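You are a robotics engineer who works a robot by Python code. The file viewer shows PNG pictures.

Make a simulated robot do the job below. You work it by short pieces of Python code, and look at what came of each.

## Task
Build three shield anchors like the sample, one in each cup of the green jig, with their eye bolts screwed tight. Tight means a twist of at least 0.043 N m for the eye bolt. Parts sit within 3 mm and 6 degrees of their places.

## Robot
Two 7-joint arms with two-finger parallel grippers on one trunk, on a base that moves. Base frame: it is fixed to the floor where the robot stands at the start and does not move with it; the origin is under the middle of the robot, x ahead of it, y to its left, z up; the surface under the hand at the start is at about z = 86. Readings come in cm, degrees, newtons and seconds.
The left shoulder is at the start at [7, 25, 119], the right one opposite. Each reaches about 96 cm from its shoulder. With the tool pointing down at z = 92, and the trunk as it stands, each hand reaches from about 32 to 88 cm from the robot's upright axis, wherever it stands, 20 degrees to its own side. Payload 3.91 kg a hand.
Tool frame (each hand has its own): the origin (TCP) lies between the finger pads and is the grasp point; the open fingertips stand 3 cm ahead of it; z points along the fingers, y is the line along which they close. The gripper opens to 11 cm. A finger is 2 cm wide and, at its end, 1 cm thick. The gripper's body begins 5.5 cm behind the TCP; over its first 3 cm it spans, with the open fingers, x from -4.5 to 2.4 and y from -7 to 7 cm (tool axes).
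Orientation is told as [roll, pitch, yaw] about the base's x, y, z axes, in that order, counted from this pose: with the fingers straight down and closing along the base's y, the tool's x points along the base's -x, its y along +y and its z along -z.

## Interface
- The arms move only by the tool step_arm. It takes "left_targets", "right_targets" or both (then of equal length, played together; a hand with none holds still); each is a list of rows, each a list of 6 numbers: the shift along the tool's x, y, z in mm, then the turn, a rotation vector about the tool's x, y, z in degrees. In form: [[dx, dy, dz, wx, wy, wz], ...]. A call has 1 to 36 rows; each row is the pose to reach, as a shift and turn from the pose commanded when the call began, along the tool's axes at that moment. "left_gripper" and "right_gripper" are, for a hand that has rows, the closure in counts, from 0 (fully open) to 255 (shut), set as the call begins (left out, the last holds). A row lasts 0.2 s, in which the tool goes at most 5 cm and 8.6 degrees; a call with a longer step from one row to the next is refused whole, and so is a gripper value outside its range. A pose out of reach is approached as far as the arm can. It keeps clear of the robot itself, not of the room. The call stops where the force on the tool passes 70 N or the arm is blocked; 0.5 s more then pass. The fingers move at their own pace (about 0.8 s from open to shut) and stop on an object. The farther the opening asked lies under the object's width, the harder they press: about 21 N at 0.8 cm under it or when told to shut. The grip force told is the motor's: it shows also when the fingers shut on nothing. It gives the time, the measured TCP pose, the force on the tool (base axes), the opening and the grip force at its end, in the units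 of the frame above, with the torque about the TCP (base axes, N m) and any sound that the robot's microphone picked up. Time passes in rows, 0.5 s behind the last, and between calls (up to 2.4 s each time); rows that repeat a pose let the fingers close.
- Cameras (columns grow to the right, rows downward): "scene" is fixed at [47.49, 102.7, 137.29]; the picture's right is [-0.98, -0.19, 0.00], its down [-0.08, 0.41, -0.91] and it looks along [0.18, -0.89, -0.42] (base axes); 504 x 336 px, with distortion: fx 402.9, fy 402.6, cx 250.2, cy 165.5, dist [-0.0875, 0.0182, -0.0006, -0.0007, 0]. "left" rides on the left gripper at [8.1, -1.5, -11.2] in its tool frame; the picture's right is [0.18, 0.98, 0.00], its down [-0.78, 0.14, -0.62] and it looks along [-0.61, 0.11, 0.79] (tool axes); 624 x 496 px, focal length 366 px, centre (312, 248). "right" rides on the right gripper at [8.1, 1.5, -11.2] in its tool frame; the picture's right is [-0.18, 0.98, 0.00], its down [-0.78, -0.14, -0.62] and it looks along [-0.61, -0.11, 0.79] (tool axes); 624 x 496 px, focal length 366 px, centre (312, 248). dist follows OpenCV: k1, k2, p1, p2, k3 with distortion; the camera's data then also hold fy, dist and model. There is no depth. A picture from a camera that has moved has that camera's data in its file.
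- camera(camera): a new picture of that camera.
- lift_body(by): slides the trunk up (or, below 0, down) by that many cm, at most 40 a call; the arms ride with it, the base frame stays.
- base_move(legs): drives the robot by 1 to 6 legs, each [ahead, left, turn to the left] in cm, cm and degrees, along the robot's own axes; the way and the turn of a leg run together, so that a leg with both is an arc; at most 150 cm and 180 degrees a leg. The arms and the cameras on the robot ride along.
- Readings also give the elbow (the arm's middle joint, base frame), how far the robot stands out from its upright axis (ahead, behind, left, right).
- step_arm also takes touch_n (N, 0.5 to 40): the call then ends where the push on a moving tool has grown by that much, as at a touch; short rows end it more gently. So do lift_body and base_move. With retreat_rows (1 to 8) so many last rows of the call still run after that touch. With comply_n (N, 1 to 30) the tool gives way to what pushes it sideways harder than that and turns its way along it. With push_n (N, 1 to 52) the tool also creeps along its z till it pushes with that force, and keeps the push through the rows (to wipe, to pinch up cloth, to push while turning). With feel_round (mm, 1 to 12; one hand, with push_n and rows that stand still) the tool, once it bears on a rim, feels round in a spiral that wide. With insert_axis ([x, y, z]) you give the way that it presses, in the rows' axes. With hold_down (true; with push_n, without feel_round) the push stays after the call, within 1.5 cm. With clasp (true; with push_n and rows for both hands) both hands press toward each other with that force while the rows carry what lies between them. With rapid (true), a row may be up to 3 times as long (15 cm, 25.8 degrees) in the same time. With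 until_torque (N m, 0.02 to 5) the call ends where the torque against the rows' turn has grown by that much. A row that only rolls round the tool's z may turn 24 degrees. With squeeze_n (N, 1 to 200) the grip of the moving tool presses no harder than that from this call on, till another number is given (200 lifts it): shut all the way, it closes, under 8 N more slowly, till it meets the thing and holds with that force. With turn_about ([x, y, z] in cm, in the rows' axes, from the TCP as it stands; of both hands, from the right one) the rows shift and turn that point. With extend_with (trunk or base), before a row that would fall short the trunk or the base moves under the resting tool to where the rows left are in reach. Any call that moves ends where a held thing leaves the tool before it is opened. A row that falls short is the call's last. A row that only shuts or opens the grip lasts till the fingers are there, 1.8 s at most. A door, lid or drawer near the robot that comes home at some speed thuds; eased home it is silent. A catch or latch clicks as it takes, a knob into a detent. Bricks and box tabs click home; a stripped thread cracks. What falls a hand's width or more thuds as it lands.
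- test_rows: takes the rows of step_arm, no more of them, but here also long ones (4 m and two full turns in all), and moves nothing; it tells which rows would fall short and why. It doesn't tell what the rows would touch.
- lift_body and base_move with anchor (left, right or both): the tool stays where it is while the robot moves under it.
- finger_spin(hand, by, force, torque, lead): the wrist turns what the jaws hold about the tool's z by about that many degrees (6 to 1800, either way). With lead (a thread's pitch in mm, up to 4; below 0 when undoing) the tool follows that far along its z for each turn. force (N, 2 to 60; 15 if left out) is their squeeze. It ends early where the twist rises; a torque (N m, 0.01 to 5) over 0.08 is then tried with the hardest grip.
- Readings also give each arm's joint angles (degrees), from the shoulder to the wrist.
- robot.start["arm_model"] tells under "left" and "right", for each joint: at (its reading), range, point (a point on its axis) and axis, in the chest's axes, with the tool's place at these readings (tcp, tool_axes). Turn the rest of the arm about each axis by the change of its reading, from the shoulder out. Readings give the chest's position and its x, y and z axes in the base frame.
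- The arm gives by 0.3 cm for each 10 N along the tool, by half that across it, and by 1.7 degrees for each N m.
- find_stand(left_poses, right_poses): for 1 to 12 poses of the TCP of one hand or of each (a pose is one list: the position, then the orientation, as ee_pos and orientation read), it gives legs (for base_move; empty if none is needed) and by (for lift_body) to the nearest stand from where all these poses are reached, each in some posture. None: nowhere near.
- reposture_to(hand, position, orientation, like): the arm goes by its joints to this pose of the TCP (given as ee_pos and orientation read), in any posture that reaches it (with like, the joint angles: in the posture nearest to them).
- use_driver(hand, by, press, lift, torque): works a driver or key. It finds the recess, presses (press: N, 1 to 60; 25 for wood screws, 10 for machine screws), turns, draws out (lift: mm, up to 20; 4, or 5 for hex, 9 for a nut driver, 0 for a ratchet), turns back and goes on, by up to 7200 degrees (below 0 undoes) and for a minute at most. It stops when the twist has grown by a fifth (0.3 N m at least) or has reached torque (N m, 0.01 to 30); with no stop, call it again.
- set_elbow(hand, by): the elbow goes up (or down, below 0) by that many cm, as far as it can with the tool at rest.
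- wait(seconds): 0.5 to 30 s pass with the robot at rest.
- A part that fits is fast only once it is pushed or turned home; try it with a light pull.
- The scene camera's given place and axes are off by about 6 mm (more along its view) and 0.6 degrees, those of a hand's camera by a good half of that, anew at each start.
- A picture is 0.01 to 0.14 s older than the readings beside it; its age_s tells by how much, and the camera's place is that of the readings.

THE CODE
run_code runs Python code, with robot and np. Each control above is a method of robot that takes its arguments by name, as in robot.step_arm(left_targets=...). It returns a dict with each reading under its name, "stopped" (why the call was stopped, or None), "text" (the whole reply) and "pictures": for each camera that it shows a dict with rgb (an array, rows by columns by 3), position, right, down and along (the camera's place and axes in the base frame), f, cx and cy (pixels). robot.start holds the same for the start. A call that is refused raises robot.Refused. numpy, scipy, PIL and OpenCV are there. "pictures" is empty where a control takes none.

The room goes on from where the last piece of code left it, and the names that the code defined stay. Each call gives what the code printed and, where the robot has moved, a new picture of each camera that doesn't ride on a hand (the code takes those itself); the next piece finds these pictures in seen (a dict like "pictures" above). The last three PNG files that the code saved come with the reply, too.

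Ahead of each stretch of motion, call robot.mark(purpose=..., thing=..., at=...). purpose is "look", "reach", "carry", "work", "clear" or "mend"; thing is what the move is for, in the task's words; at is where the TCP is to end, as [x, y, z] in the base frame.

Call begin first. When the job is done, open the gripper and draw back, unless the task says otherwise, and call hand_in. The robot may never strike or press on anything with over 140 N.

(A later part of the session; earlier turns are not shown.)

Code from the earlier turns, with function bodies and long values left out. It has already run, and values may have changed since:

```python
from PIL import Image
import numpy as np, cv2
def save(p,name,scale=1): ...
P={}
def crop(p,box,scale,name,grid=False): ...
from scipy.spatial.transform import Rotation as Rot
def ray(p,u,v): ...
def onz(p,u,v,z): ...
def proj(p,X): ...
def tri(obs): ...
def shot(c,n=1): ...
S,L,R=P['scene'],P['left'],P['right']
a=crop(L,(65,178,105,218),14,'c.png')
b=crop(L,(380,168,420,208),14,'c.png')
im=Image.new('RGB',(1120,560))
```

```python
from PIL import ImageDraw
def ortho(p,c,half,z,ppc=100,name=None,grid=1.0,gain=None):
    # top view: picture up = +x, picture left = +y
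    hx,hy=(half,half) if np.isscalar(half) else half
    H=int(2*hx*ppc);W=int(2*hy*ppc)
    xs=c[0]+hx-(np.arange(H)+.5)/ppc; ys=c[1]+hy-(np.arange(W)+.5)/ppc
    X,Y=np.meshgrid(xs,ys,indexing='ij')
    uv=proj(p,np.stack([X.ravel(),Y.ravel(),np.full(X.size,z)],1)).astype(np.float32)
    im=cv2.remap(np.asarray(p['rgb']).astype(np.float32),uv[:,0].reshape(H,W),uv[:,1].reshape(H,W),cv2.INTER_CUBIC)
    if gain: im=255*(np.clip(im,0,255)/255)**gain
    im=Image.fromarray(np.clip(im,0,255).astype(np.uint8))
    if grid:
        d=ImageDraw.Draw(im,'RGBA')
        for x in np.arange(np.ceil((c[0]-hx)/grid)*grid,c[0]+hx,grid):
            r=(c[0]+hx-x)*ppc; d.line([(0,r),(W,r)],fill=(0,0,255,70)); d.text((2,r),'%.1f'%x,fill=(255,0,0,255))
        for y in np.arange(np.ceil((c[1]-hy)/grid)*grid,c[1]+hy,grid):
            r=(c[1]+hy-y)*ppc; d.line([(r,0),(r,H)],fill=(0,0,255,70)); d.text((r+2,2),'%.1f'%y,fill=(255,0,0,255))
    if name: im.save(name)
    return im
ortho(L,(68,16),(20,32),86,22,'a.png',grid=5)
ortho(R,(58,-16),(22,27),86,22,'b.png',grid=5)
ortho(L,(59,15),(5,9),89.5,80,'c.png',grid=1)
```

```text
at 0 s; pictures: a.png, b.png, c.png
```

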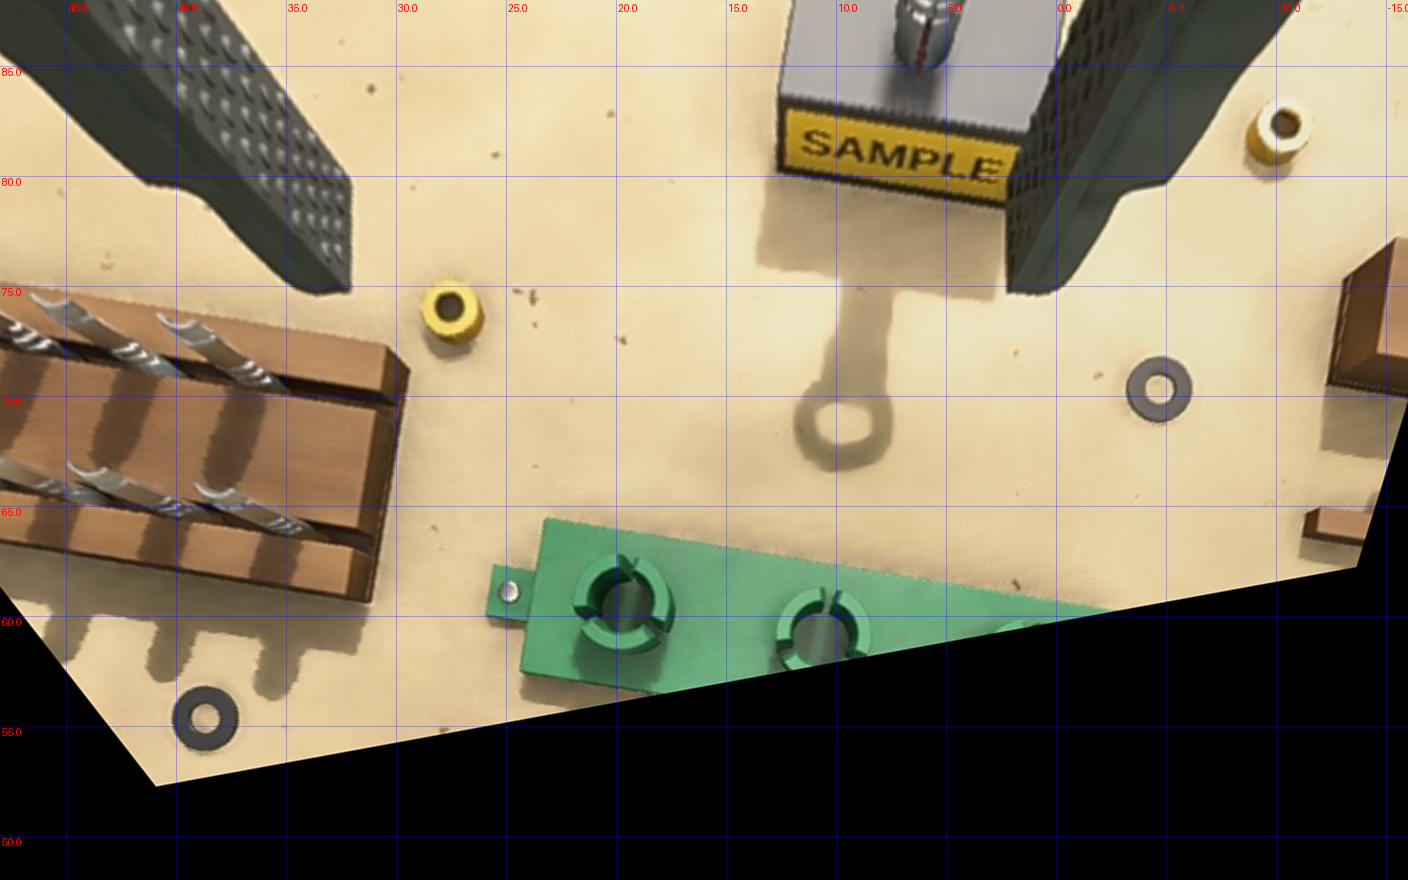

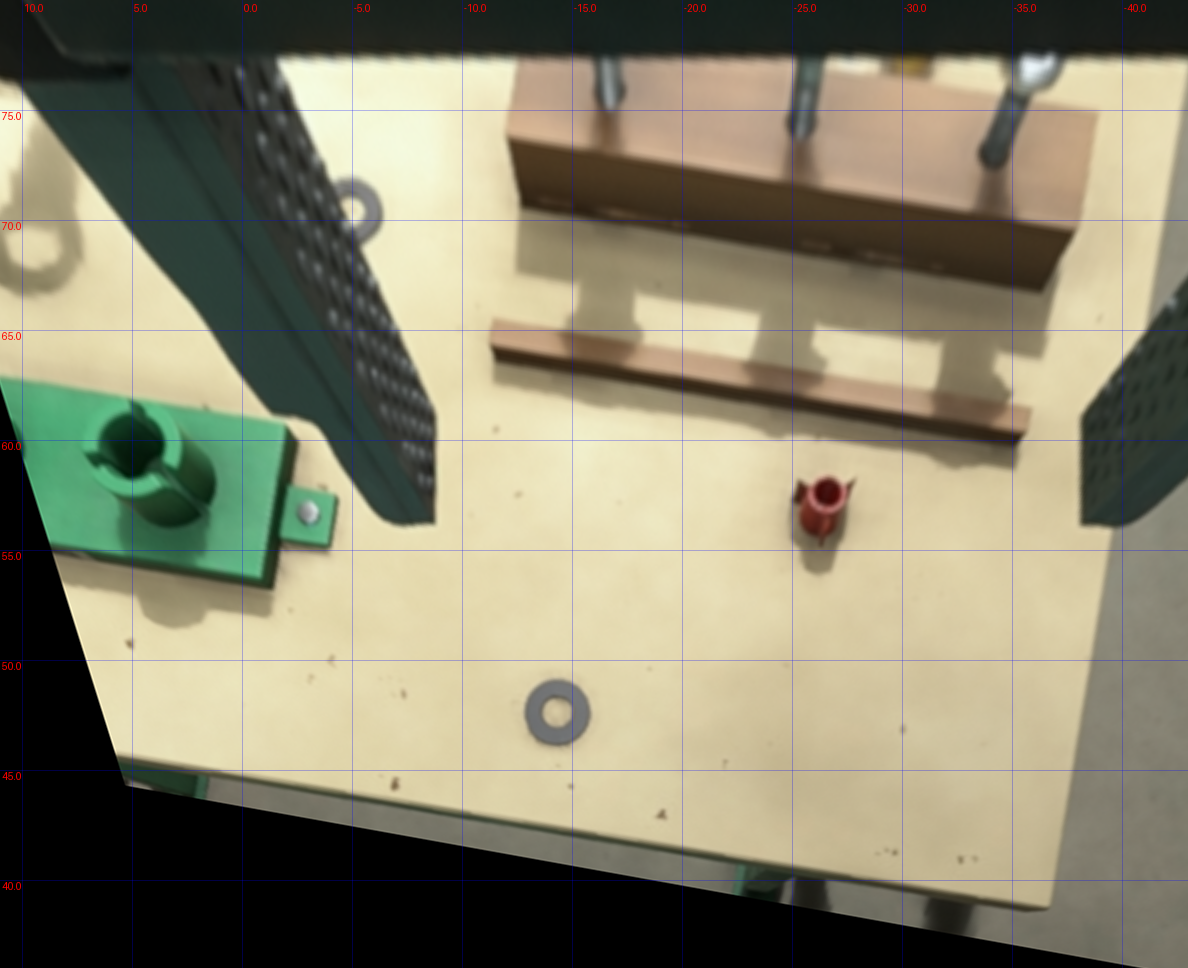

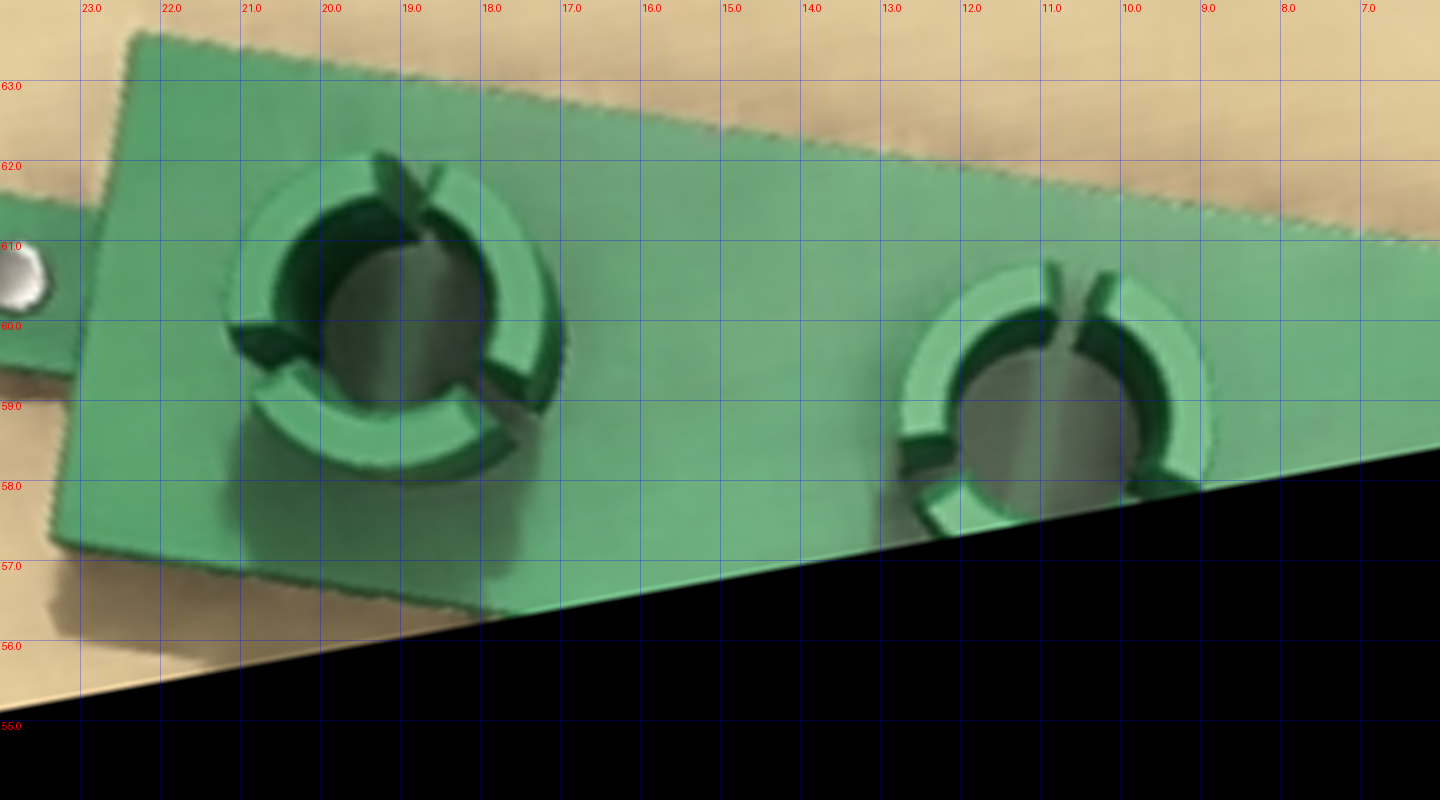

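```python
R0=np.diag([-1.,1,-1])
def ori2R(o): return Rot.from_euler('xyz',o,degrees=True).as_matrix()@R0
def R2ori(Rm): return Rot.from_matrix(Rm@R0.T).as_euler('xyz',degrees=True)
ST=dict(robot.start)
def pose(h,st=None):
    st=st or ST
    return np.array(st[h+'_ee_pos'],float),ori2R(st[h+'_orientation'])
np.set_printoptions(precision=3,suppress=True,linewidth=160)
for h in ['left','right']:
    p=P[h]; t,Rm=pose(h)
    print(h,Rm.T@(p['position']-t),Rm.T@p['right'],Rm.T@p['down'],Rm.T@p['along'])
    g=ST[h+'_finger_gap']/2
    im=Image.fromarray(p['rgb'].astype(np.uint8)).resize((624*4,496*4),Image.BICUBIC); d=ImageDraw.Draw(im)
    for s in(-1,1):
        pts=[(1,s*g,-1),(1,s*g,3),(-1,s*g,3),(-1,s*g,-1),(-1,s*g,3),(1,s*g,3),(1,s*(g+1),3)]
        uv=(proj(p,[t+Rm@np.array(q) for q in pts])+.5)*4
        d.line([tuple(q) for q in uv],fill=(255,0,0))
    im.crop((500,560,2060,1300)).save(h+'.png')
for h,pos in [('right',[82.4,-39.5,89.3]),('right',[77.5,-32,89.2]),('right',[60,19,95]),('left',[57,2,95]),('left',[66,52,95])]:
    for yaw in(0,-45,45,-90,90):
        try:
            r=robot.find_stand(**{h+'_poses':[pos+[0,0,yaw]]}); print(h,pos,yaw,r['text'])
        except Exception as e: print(e)
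```

```text
left [  8.16   -1.55  -11.486] [ 0.18   0.984 -0.   ] [-0.776  0.142 -0.615] [-0.605  0.111  0.788]
right [  8.122   1.435 -11.143] [-0.175  0.985  0.002] [-0.776 -0.137 -0.616] [-0.606 -0.109  0.788]
right [82.4, -39.5, 89.3] 0 legs: [[15.0, -7.5, 0.0]]
by: 0.0
right [82.4, -39.5, 89.3] -45 legs: [[15.0, -7.5, 0.0]]
by: 0.0
right [82.4, -39.5, 89.3] 45 legs: [[15.0, -7.5, 0.0]]
by: 0.0
right [82.4, -39.5, 89.3] -90 legs: [[15.0, -7.5, 0.0]]
by: 0.0
right [82.4, -39.5, 89.3] 90 legs: [[15.0, -7.5, 0.0]]
by: 0.0
right [77.5, -32, 89.2] 0 legs: [[15.0, 0.0, 0.0]]
by: 0.0
right [77.5, -32, 89.2] -45 legs: [[15.0, 0.0, 0.0]]
by: 0.0
right [77.5, -32, 89.2] 45 legs: [[15.0, 0.0, 0.0]]
by: 0.0
right [77.5, -32, 89.2] -90 legs: [[15.0, 0.0, 0.0]]
by: 0.0
right [77.5, -32, 89.2] 90 legs: [[15.0, 0.0, 0.0]]
by: 0.0
right [60, 19, 95] 0 legs: [[7.5, 7.5, 0.0]]
by: 0.0
right [60, 19, 95] -45 legs: [[7.5, 7.5, 0.0]]
by: 0.0
right [60, 19, 95] 45 legs: [[7.5, 7.5, 0.0]]
by: 0.0
right [60, 19, 95] -90 legs: [[7.5, 7.5, 0.0]]
by: 0.0
right [60, 19, 95] 90 legs: [[7.5, 7.5, 0.0]]
by: 0.0
left [57, 2, 95] 0 legs: []
by: 0.0
left [57, 2, 95] -45 legs: []
by: 0.0
left [57, 2, 95] 45 legs: []
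by: 0.0
left [57, 2, 95] -90 legs: []
by: 0.0
left [57, 2, 95] 90 legs: []
by: 0.0
left [66, 52, 95] 0 legs: [[7.5, 0.0, 0.0]]
by: 0.0
left [66, 52, 95] -45 legs: [[7.5, 0.0, 0.0]]
by: 0.0
left [66, 52, 95] 45 legs: [[7.5, 0.0, 0.0]]
by: 0.0
left [66, 52, 95] -90 legs: [[7.5, 0.0, 0.0]]
by: 0.0
left [66, 52, 95] 90 legs: [[7.5, 0.0, 0.0]]
by: 0.0
at 0 s; pictures: scene, left.png, right.png
```

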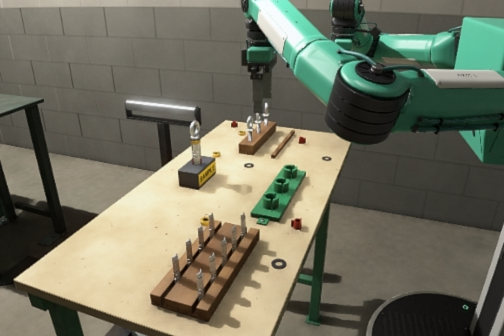

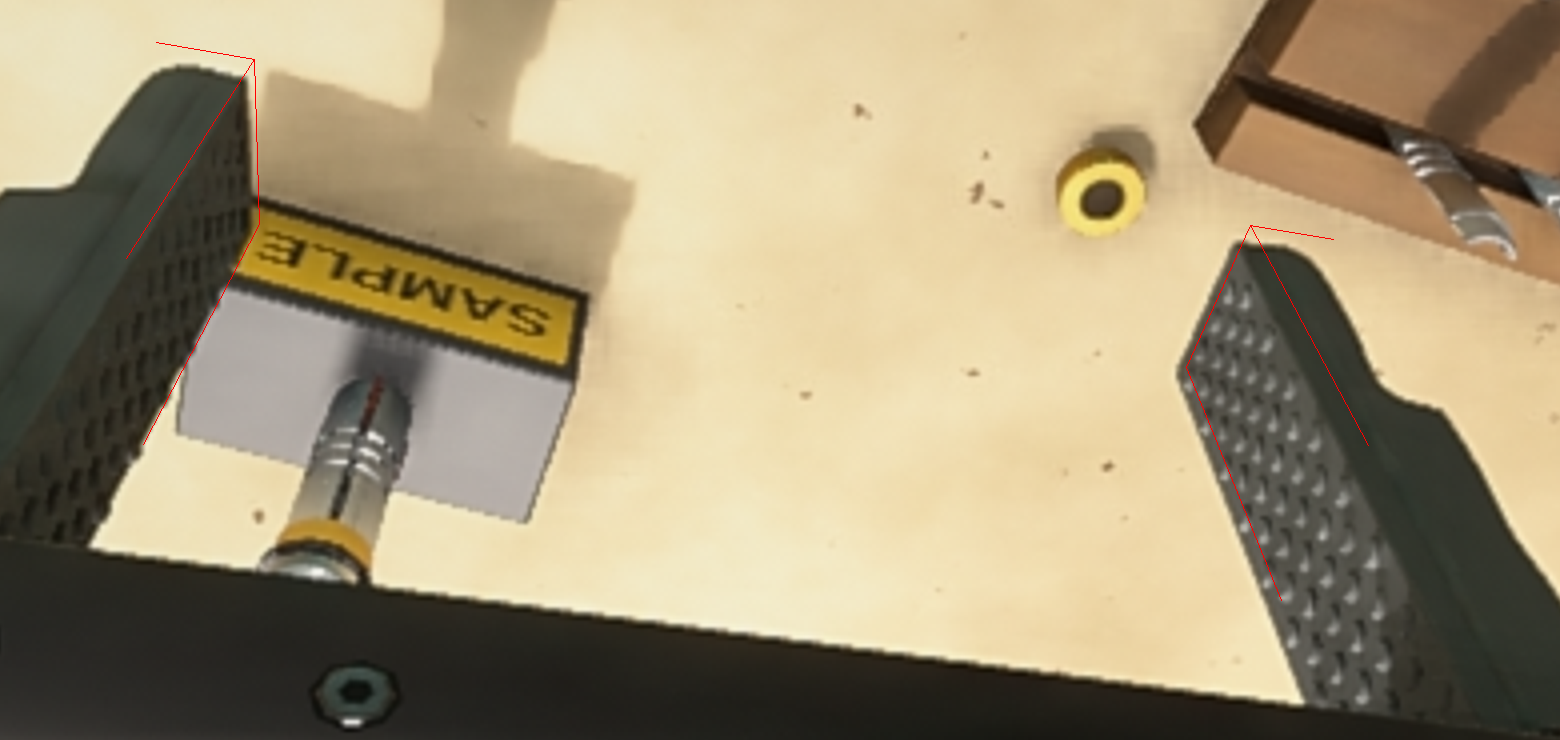

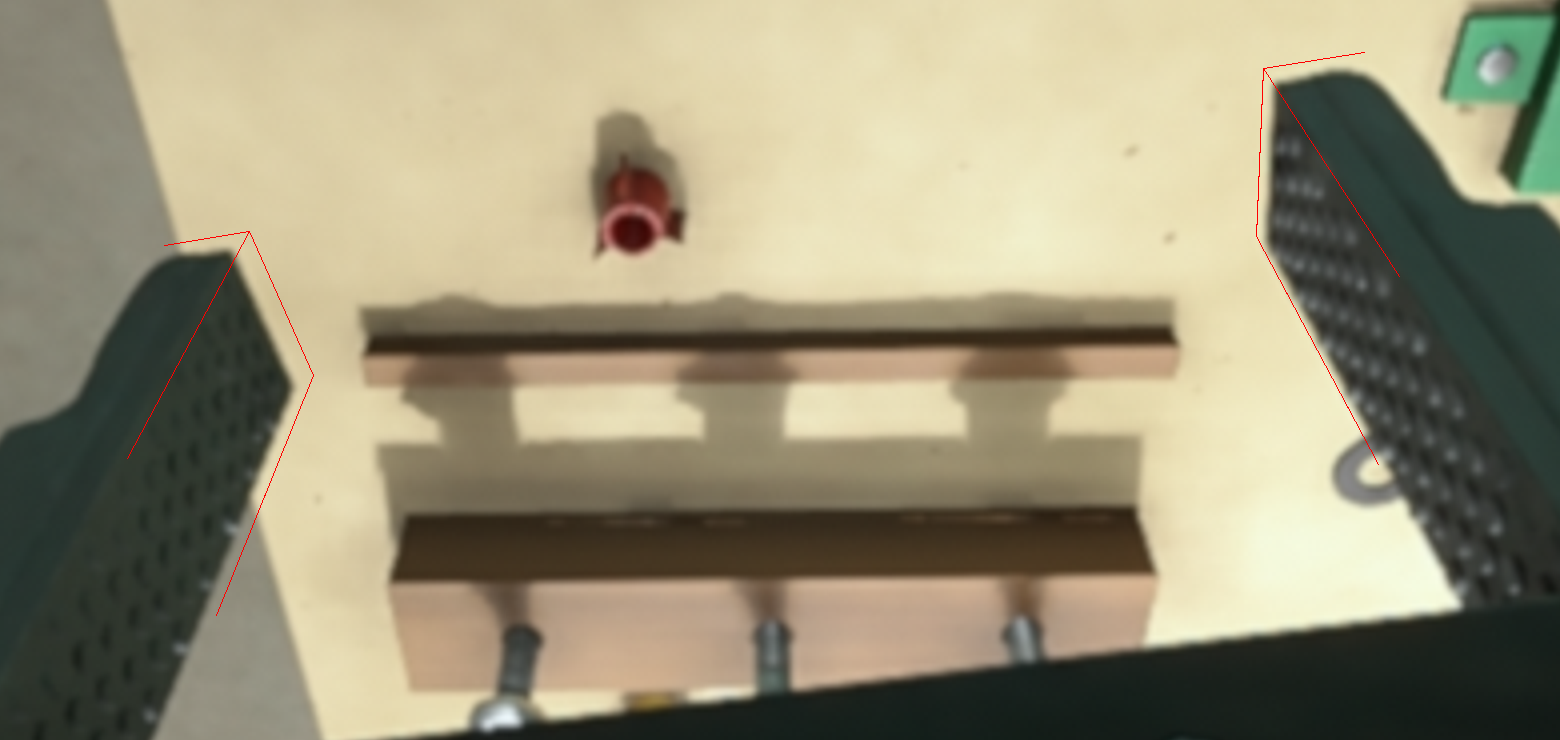

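```python
print('leg foot',onz(S,937/3,965/3,0),'base front',onz(S,1098/3,1000/3,25),onz(S,1098/3,1000/3,20),onz(S,1098/3,1000/3,30))
# shields tops
for n,s,l in [('f1',(729,641),(1028,280)),('b1',(633,641),(992,404)),('f2',(702,678),(1118,312)),('b2',(602,681),(1070,429)),('b4',(527,763),(1213,476))]:
    print(n,tri([(S,s[0]/3,s[1]/3),(L,l[0]/2,l[1]/2)]))
for n,s,r in [('bolt1 base',(751,421),(762,597)),('bolt2',(775,399),(636,598)),('bolt3',(798,376),(511,599))]:
    print(n,tri([(S,s[0]/3,s[1]/3),(R,r[0]/2,r[1]/2)]))
def zat(p,u,v,xy):
    o,d=ray(p,u,v); t=((np.array(xy)-o[:2])@d[:2])/(d[:2]@d[:2]); return o+t*d
print('bolt top',zat(S,751/3,347/3,(72.5,-17)),zat(S,798/3,307/3,(70,-32)))
print('sample',tri([(S,170+320/12,110+635/12),(L,160+515/9,180+570/9)]))
for n,(u,v) in dict(top=(300,120),collar=(300,325),ringtop=(305,360),ringbot=(305,395),base=(320,635)).items(): print(n,zat(S,170+u/12,110+v/12,(81.5,7.3)))
lp=[[66,52,95.5,0,0,81],[71,49,95.5,0,0,81],[57,2.3,96,0,0,81],[57,2.3,96,0,0,200],[52.5,25,91,0,0,0],[55,38.7,89.2,0,0,0],[73.5,27.3,89.2,0,0,0]]
rp=[[82.4,-39.5,90.5,0,0,0],[77.5,-32,89.2,0,0,0],[59.8,19,98,0,0,0],[59.8,19,110,0,0,0],[47.5,-14.3,89.2,0,0,0],[81,-9.7,89.2,0,0,0],[70,-32,108,0,0,0]]
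print(robot.find_stand(left_poses=lp,right_poses=rp)['text'])
print(robot.find_stand(left_poses=lp,right_poses=rp[1:])['text'])
def rows_to(h,T,Rm,base=None):
    t0,R_=base or pose(h)
    return list(R_.T@(np.array(T)-t0)*10)+list(Rot.from_matrix(R_.T@Rm).as_rotvec(degrees=True))
for q in rp[:3]:
    print(q,robot.test_rows(right_targets=[rows_to('right',q[:3],ori2R(q[3:]))])['text'])
for q in lp[:3]:
    print(q,robot.test_rows(left_targets=[rows_to('left',q[:3],ori2R(q[3:]))])['text'])
```

```text
leg foot [ 45.841 -30.961   0.   ] base front [27.062 -4.467 25.   ] [26.153 -9.239 20.   ] [27.972  0.305 30.   ]
f1 (array([63.279, 33.15 , 93.43 ]), [array([-2.1, -0.8]), array([ 1.8, -5.4])])
b1 (array([69.577, 34.585, 93.536]), [array([-1.5, -0.8]), array([ 0.9, -3.4])])
f2 (array([63.989, 37.996, 93.431]), [array([-2. , -0.8]), array([ 1.7, -4.6])])
b2 (array([70.318, 39.39 , 93.303]), [array([-1.6, -0.9]), array([ 0.9, -3.5])])
b4 (array([71.867, 48.704, 93.282]), [array([-1. , -0.6]), array([ 0.5, -1.9])])
bolt1 base (array([ 71.388, -16.899,  89.972]), [array([-0.5, -0.7]), array([ 0. , -2.2])])
bolt2 (array([ 70.182, -24.695,  89.808]), [array([-0.6, -0.7]), array([ 0.1, -2.6])])
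bolt3 (array([ 68.754, -32.408,  90.001]), [array([-0.5, -0.6]), array([ 0.1, -2.2])])
bolt top [ 71.278 -17.242  98.008] [ 68.676 -32.208  98.322]
sample (array([81.575,  7.061, 91.603]), [array([-0.4, -0.4]), array([ 0.2, -1.2])])
top [ 81.168   7.183 103.92 ]
collar [81.417  7.27  99.163]
ringtop [81.357  7.249 98.328]
ringbot [81.4    7.265 97.494]
base [81.392  7.262 91.606]
legs: [[15.0, 0.0, 0.0]]
by: 0.0
legs: [[15.0, 0.0, 0.0]]
by: 0.0
[82.4, -39.5, 90.5, 0, 0, 0] right hand would fall short: row 1 (row 1: joint 7 at its end (1 is at the shoulder); short by 2.6 cm and 0.0 degrees; the last pose is in reach with the trunk moved by -5.0 cm; with extend_with the robot looks for a place from which the rows are in reach)
[77.5, -32, 89.2, 0, 0, 0] every row is in reach
[59.8, 19, 98, 0, 0, 0] right hand would fall short: row 1 (row 1: the arm would meet the other arm; short by 11.1 cm and 0.0 degrees; the last pose is in reach with the trunk moved by 10.0 cm; with extend_with the robot looks for a place from which the rows are in reach)
[66, 52, 95.5, 0, 0, 81] every row is in reach
[71, 49, 95.5, 0, 0, 81] every row is in reach
[57, 2.3, 96, 0, 0, 81] every row is in reach
at 0 s; pictures: scene
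```

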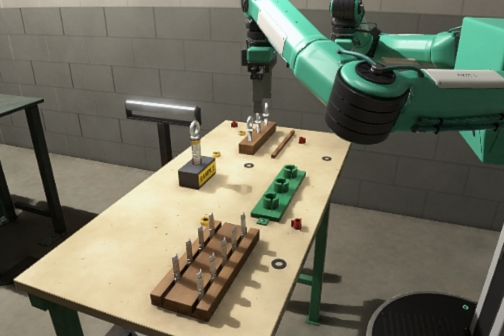

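```python
import pickle,copy
LOG=[]; VIEWS=[]
def upd(r):
    global ST
    for k,v in r.items():
        if k not in('pictures',): ST[k]=v
    LOG.append({k:v for k,v in r.items() if k!='pictures'})
    return r
def view(h,n=3,tag=''):
    p=shot(h,n); p['tcp'],p['Rt']=pose(h); p['gap']=ST[h+'_finger_gap']; p['tag']=tag; p['id']=len(VIEWS); p['q']=ST[h+'_joint angles']
    p['nom']={k:np.array(p[k]) for k in('position','right','down','along')}
    VIEWS.append(p); return p
L0=view('left',tag='start'); R0v=view('right',tag='start')
robot.mark(purpose='reach',thing='cone nuts',at=[55.5,-21,111.3])
r=upd(robot.base_move(legs=[[10,0,0]])); print(r['text']); print(r['pictures'].keys())
L1=view('left',tag='base'); R1=view('right',tag='base')
for p in(L1,R1):
    t,Rm=p['tcp'],p['Rt']
    print(Rm.T@(p['position']-t),Rm.T@p['right'],Rm.T@p['down'],Rm.T@p['along'])
save(L1,'a.png',2); save(R1,'b.png',2)
```

```text
time: 1.7
left_ee_pos: [73.08, 14.71, 113.65]
left_orientation: [0.1, 0.2, -0.1]
left_force: [0.5, -0.5, -0.4]
left_ft_torque: [0.0, 0.0, 0.01]
left_finger_gap: 11.01
left_grasp_force: 0.1
left_joint angles: [92.0, 30.2, -71.9, 88.2, -88.8, 109.2, -121.5]
left_elbow: [52.57, 43.29, 121.01]
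right_ee_pos: [55.61, -21.12, 111.24]
right_orientation: [0.1, 0.2, -0.2]
right_force: [-0.5, 0.0, -0.1]
right_ft_torque: [-0.02, 0.05, 0.0]
right_finger_gap: 10.98
right_grasp_force: 0.0
right_joint angles: [78.7, 46.6, -56.5, 123.7, -82.3, 115.2, -103.4]
right_elbow: [45.27, -53.18, 114.66]
trunk travel left (down, up): [-62.5, 31.5]
robot x, y, heading: [10.2, -0.24, -0.1]
stands out: [68.5, 29.0, 51.7, 61.2]
chest position: [10.72, 0.0, 118.95]
chest axes: [[1.0, -0.0011, -0.0051], [0.0011, 1.0, 0.0004], [0.0051, -0.0004, 1.0]]
dict_keys([])
[  8.097  -1.574 -11.385] [ 0.179  0.984 -0.   ] [-0.775  0.141 -0.615] [-0.606  0.11   0.788]
[  8.054   1.501 -11.059] [-0.175  0.985  0.002] [-0.776 -0.137 -0.616] [-0.606 -0.109  0.788]
at 2 s; pictures: scene, a.png, b.png
```

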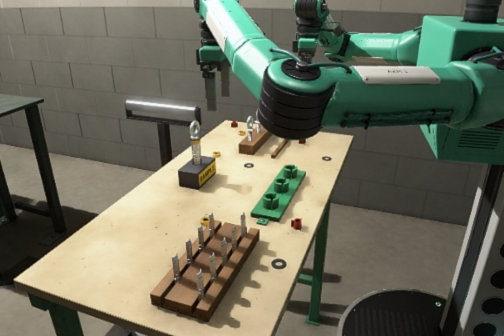

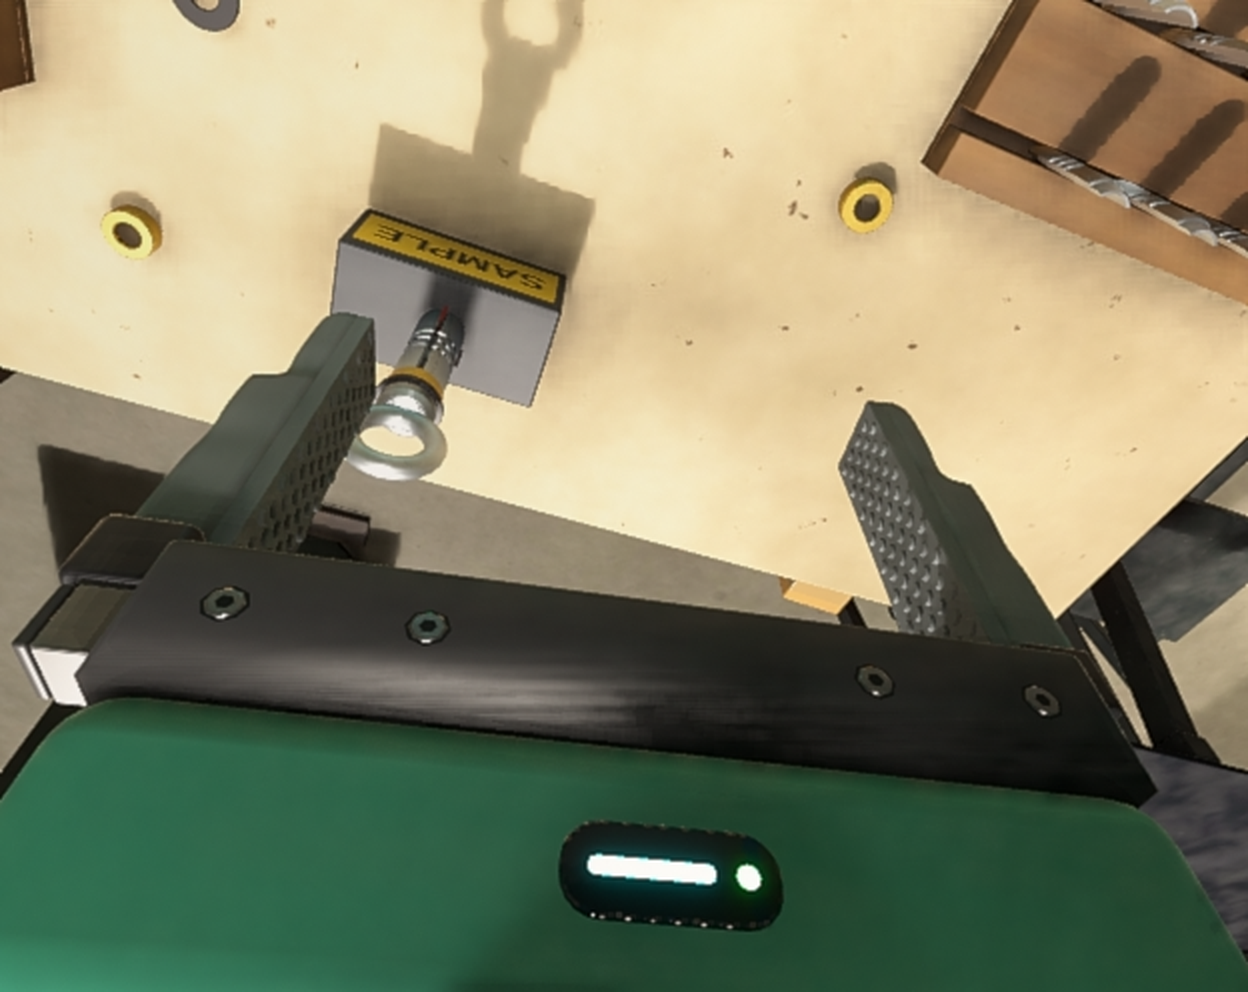

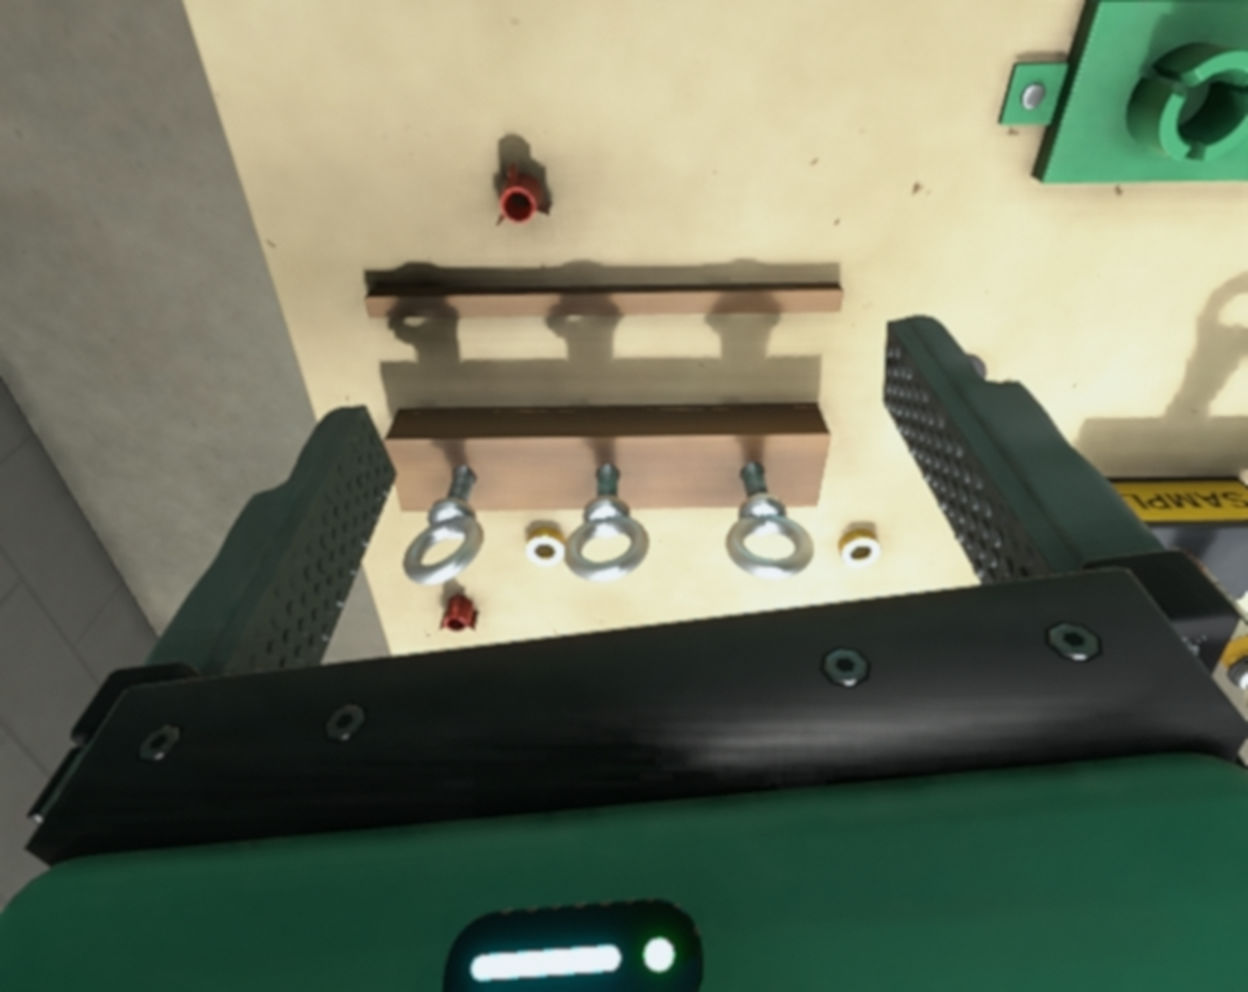

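```python
from scipy import ndimage as ndi
from scipy.optimize import least_squares
np.set_printoptions(precision=3,suppress=True,linewidth=160)
print(L1['position']-L0['position'],R1['position']-R0v['position'],np.linalg.norm(L0['position']-R0v['position']),np.linalg.norm(L1['position']-R1['position']))
ZT=86.0
def specks(p,thr=0.05):
    rgb=np.asarray(p['rgb']).astype(np.float32)
    g=rgb[...,1]*.6+rgb[...,2]*.4
    bg=cv2.medianBlur(np.clip(g,0,255).astype(np.uint8),21).astype(np.float32)
    bg=cv2.GaussianBlur(bg,(0,0),2)
    c=1-cv2.GaussianBlur(g,(0,0),0.7)/np.maximum(bg,1)
    lab,n=ndi.label(c>thr); out=[]
    for i,sl in enumerate(ndi.find_objects(lab)):
        m=lab[sl]==i+1; a=m.sum()
        hh,ww=m.shape
        if a<2 or hh>16 or ww>16: continue
        y0,y1,x0,x1=sl[0].start-5,sl[0].stop+5,sl[1].start-5,sl[1].stop+5
        if y0<0 or x0<0 or y1>g.shape[0] or x1>g.shape[1]: continue
        ring=np.ones((y1-y0,x1-x0),bool); ring[3:-3,3:-3]=False
        px=rgb[y0:y1,x0:x1][ring]; mu=px.mean(0); gg=g[y0:y1,x0:x1][ring]
        if mu[0]<150 or not(0.8<mu[1]/mu[0]<1.05) or not(0.55<mu[2]/mu[0]<0.92) or gg.std()/gg.mean()>0.035: continue
        w=np.clip(c[y0+3:y1-3,x0+3:x1-3]-0.02,0,None); pk=w.max()
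        if pk<0.05: continue
        w=np.clip(w-0.2*pk,0,None)
        yy,xx=np.mgrid[y0+3:y1-3,x0+3:x1-3]
        u,v=(w*xx).sum()/w.sum(),(w*yy).sum()/w.sum()
        X=onz(p,u,v,ZT)
        out.append((u,v,pk,a))
    return out
ims=[]
for p in VIEWS:
    p['sp']=specks(p); im=Image.fromarray(p['rgb'].astype(np.uint8)).crop((0,0,624,340)); d=ImageDraw.Draw(im)
    for u,v,pk,a in p['sp']: d.ellipse([u-6,v-6,u+6,v+6],outline=(255,0,0))
    ims.append(im); print(p['cam'],len(p['sp']))
im=Image.new('RGB',(1248,680))
for i,q in enumerate(ims): im.paste(q,(624*(i%2),340*(i//2)))
im.save('a.png')
crop(L1,(160,140,260,250),10,'b.png')
crop(R1,(190,220,420,330),6,'c.png')
```

```text
[10.29 -0.06 -0.2 ] [10.21 -0.04 -0.14] 37.17092008546466 37.18624611331453
left 14
right 12
left 19
right 4
at 2 s; pictures: a.png, b.png, c.png
```

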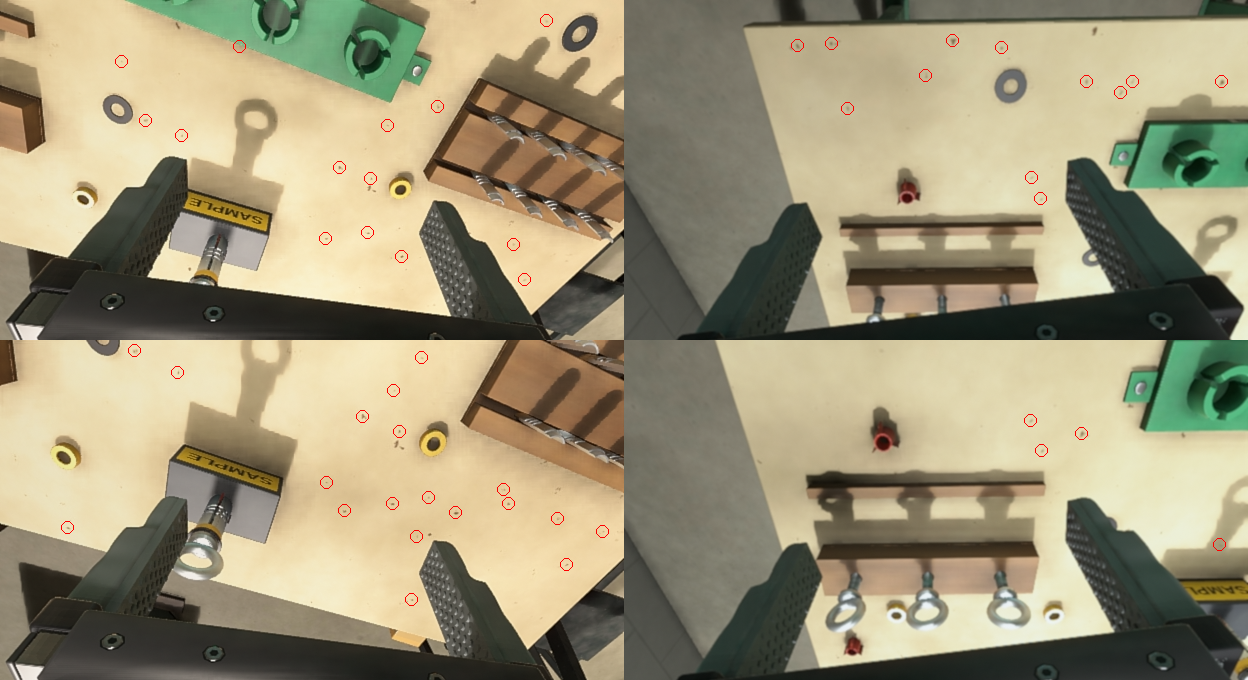

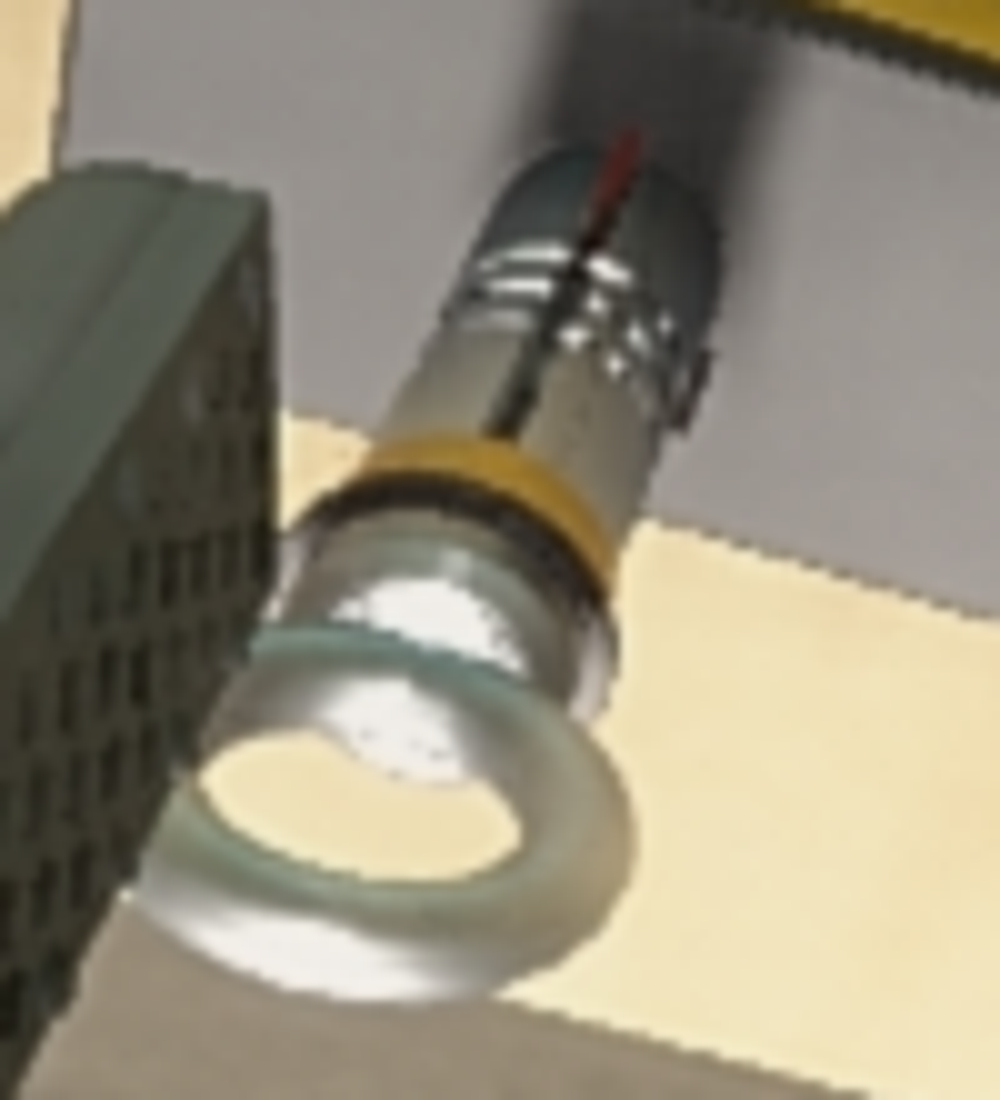

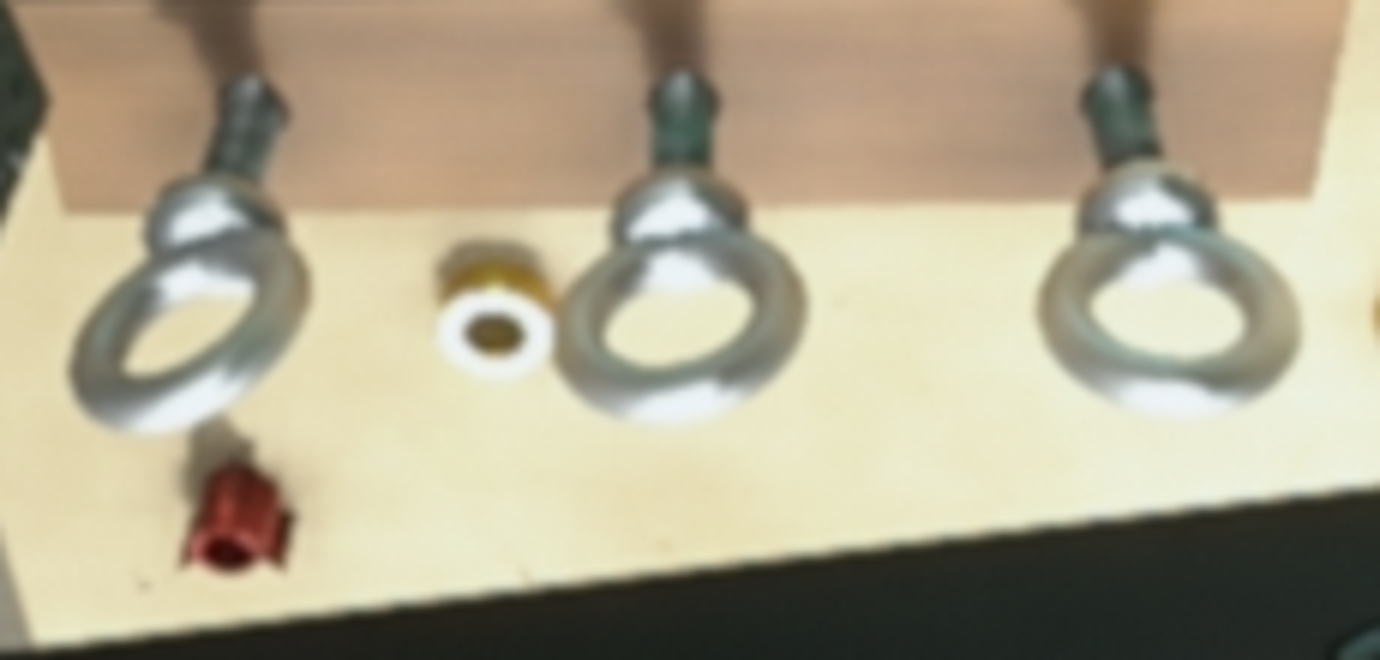

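```python
def zoom(p,c,half,scale,step=5,gamma=1.0,marks=None):
    hx,hy=(half,half) if np.isscalar(half) else half
    W,H=int(2*hx*scale),int(2*hy*scale)
    u=c[0]-hx+(np.arange(W)+.5)/scale; v=c[1]-hy+(np.arange(H)+.5)/scale
    U,V=np.meshgrid(u,v)
    im=cv2.remap(np.asarray(p['rgb']).astype(np.float32),U.astype(np.float32),V.astype(np.float32),cv2.INTER_CUBIC)
    im=255*(np.clip(im,0,255)/255)**gamma
    im=Image.fromarray(im.astype(np.uint8)); d=ImageDraw.Draw(im,'RGBA')
    if step:
        for x in np.arange(np.ceil(u[0]/step)*step,u[-1],step):
            r=(x-c[0]+hx)*scale; d.line([(r,0),(r,H)],fill=(0,0,255,50)); d.text((r+2,2),'%d'%x,fill=(255,0,0,255))
        for y in np.arange(np.ceil(v[0]/step)*step,v[-1],step):
            r=(y-c[1]+hy)*scale; d.line([(0,r),(W,r)],fill=(0,0,255,50)); d.text((2,r),'%d'%y,fill=(255,0,0,255))
    for m in (marks or []):
        col=(255,0,255,255)
        if isinstance(m,tuple): m,col=m
        m=np.atleast_2d(m); q=[((a-c[0]+hx)*scale,(b-c[1]+hy)*scale) for a,b in m]
        if len(q)==1: d.ellipse([q[0][0]-2,q[0][1]-2,q[0][0]+2,q[0][1]+2],outline=col)
        else: d.line(q,fill=col)
    return im
def sheet(ims,name,cols=None):
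    cols=cols or len(ims); w=max(i.width for i in ims); h=max(i.height for i in ims)
    im=Image.new('RGB',(w*cols,h*((len(ims)+cols-1)//cols)))
    for k,i in enumerate(ims): im.paste(i,(w*(k%cols),h*(k//cols)))
    im.save(name)
sheet([zoom(L0,(180,180),(25,32),14,gamma=.7),zoom(L1,(432,220),(25,32),14,gamma=.7)],'a.png')
sheet([zoom(R0v,(185,222),(25,32),14,gamma=.7),zoom(R0v,(450,180),(25,32),14,gamma=.7)],'b.png')
sheet([zoom(p,c,15,11,gamma=.6) for p,cs in[(L1,[(112,301),(214,313),(437,340),(521,350)]),(R1,[(80,371),(173,360),(423,333),(537,320)])] for c in cs],'c.png',4)
```

```text
at 2 s; pictures: a.png, b.png, c.png
```

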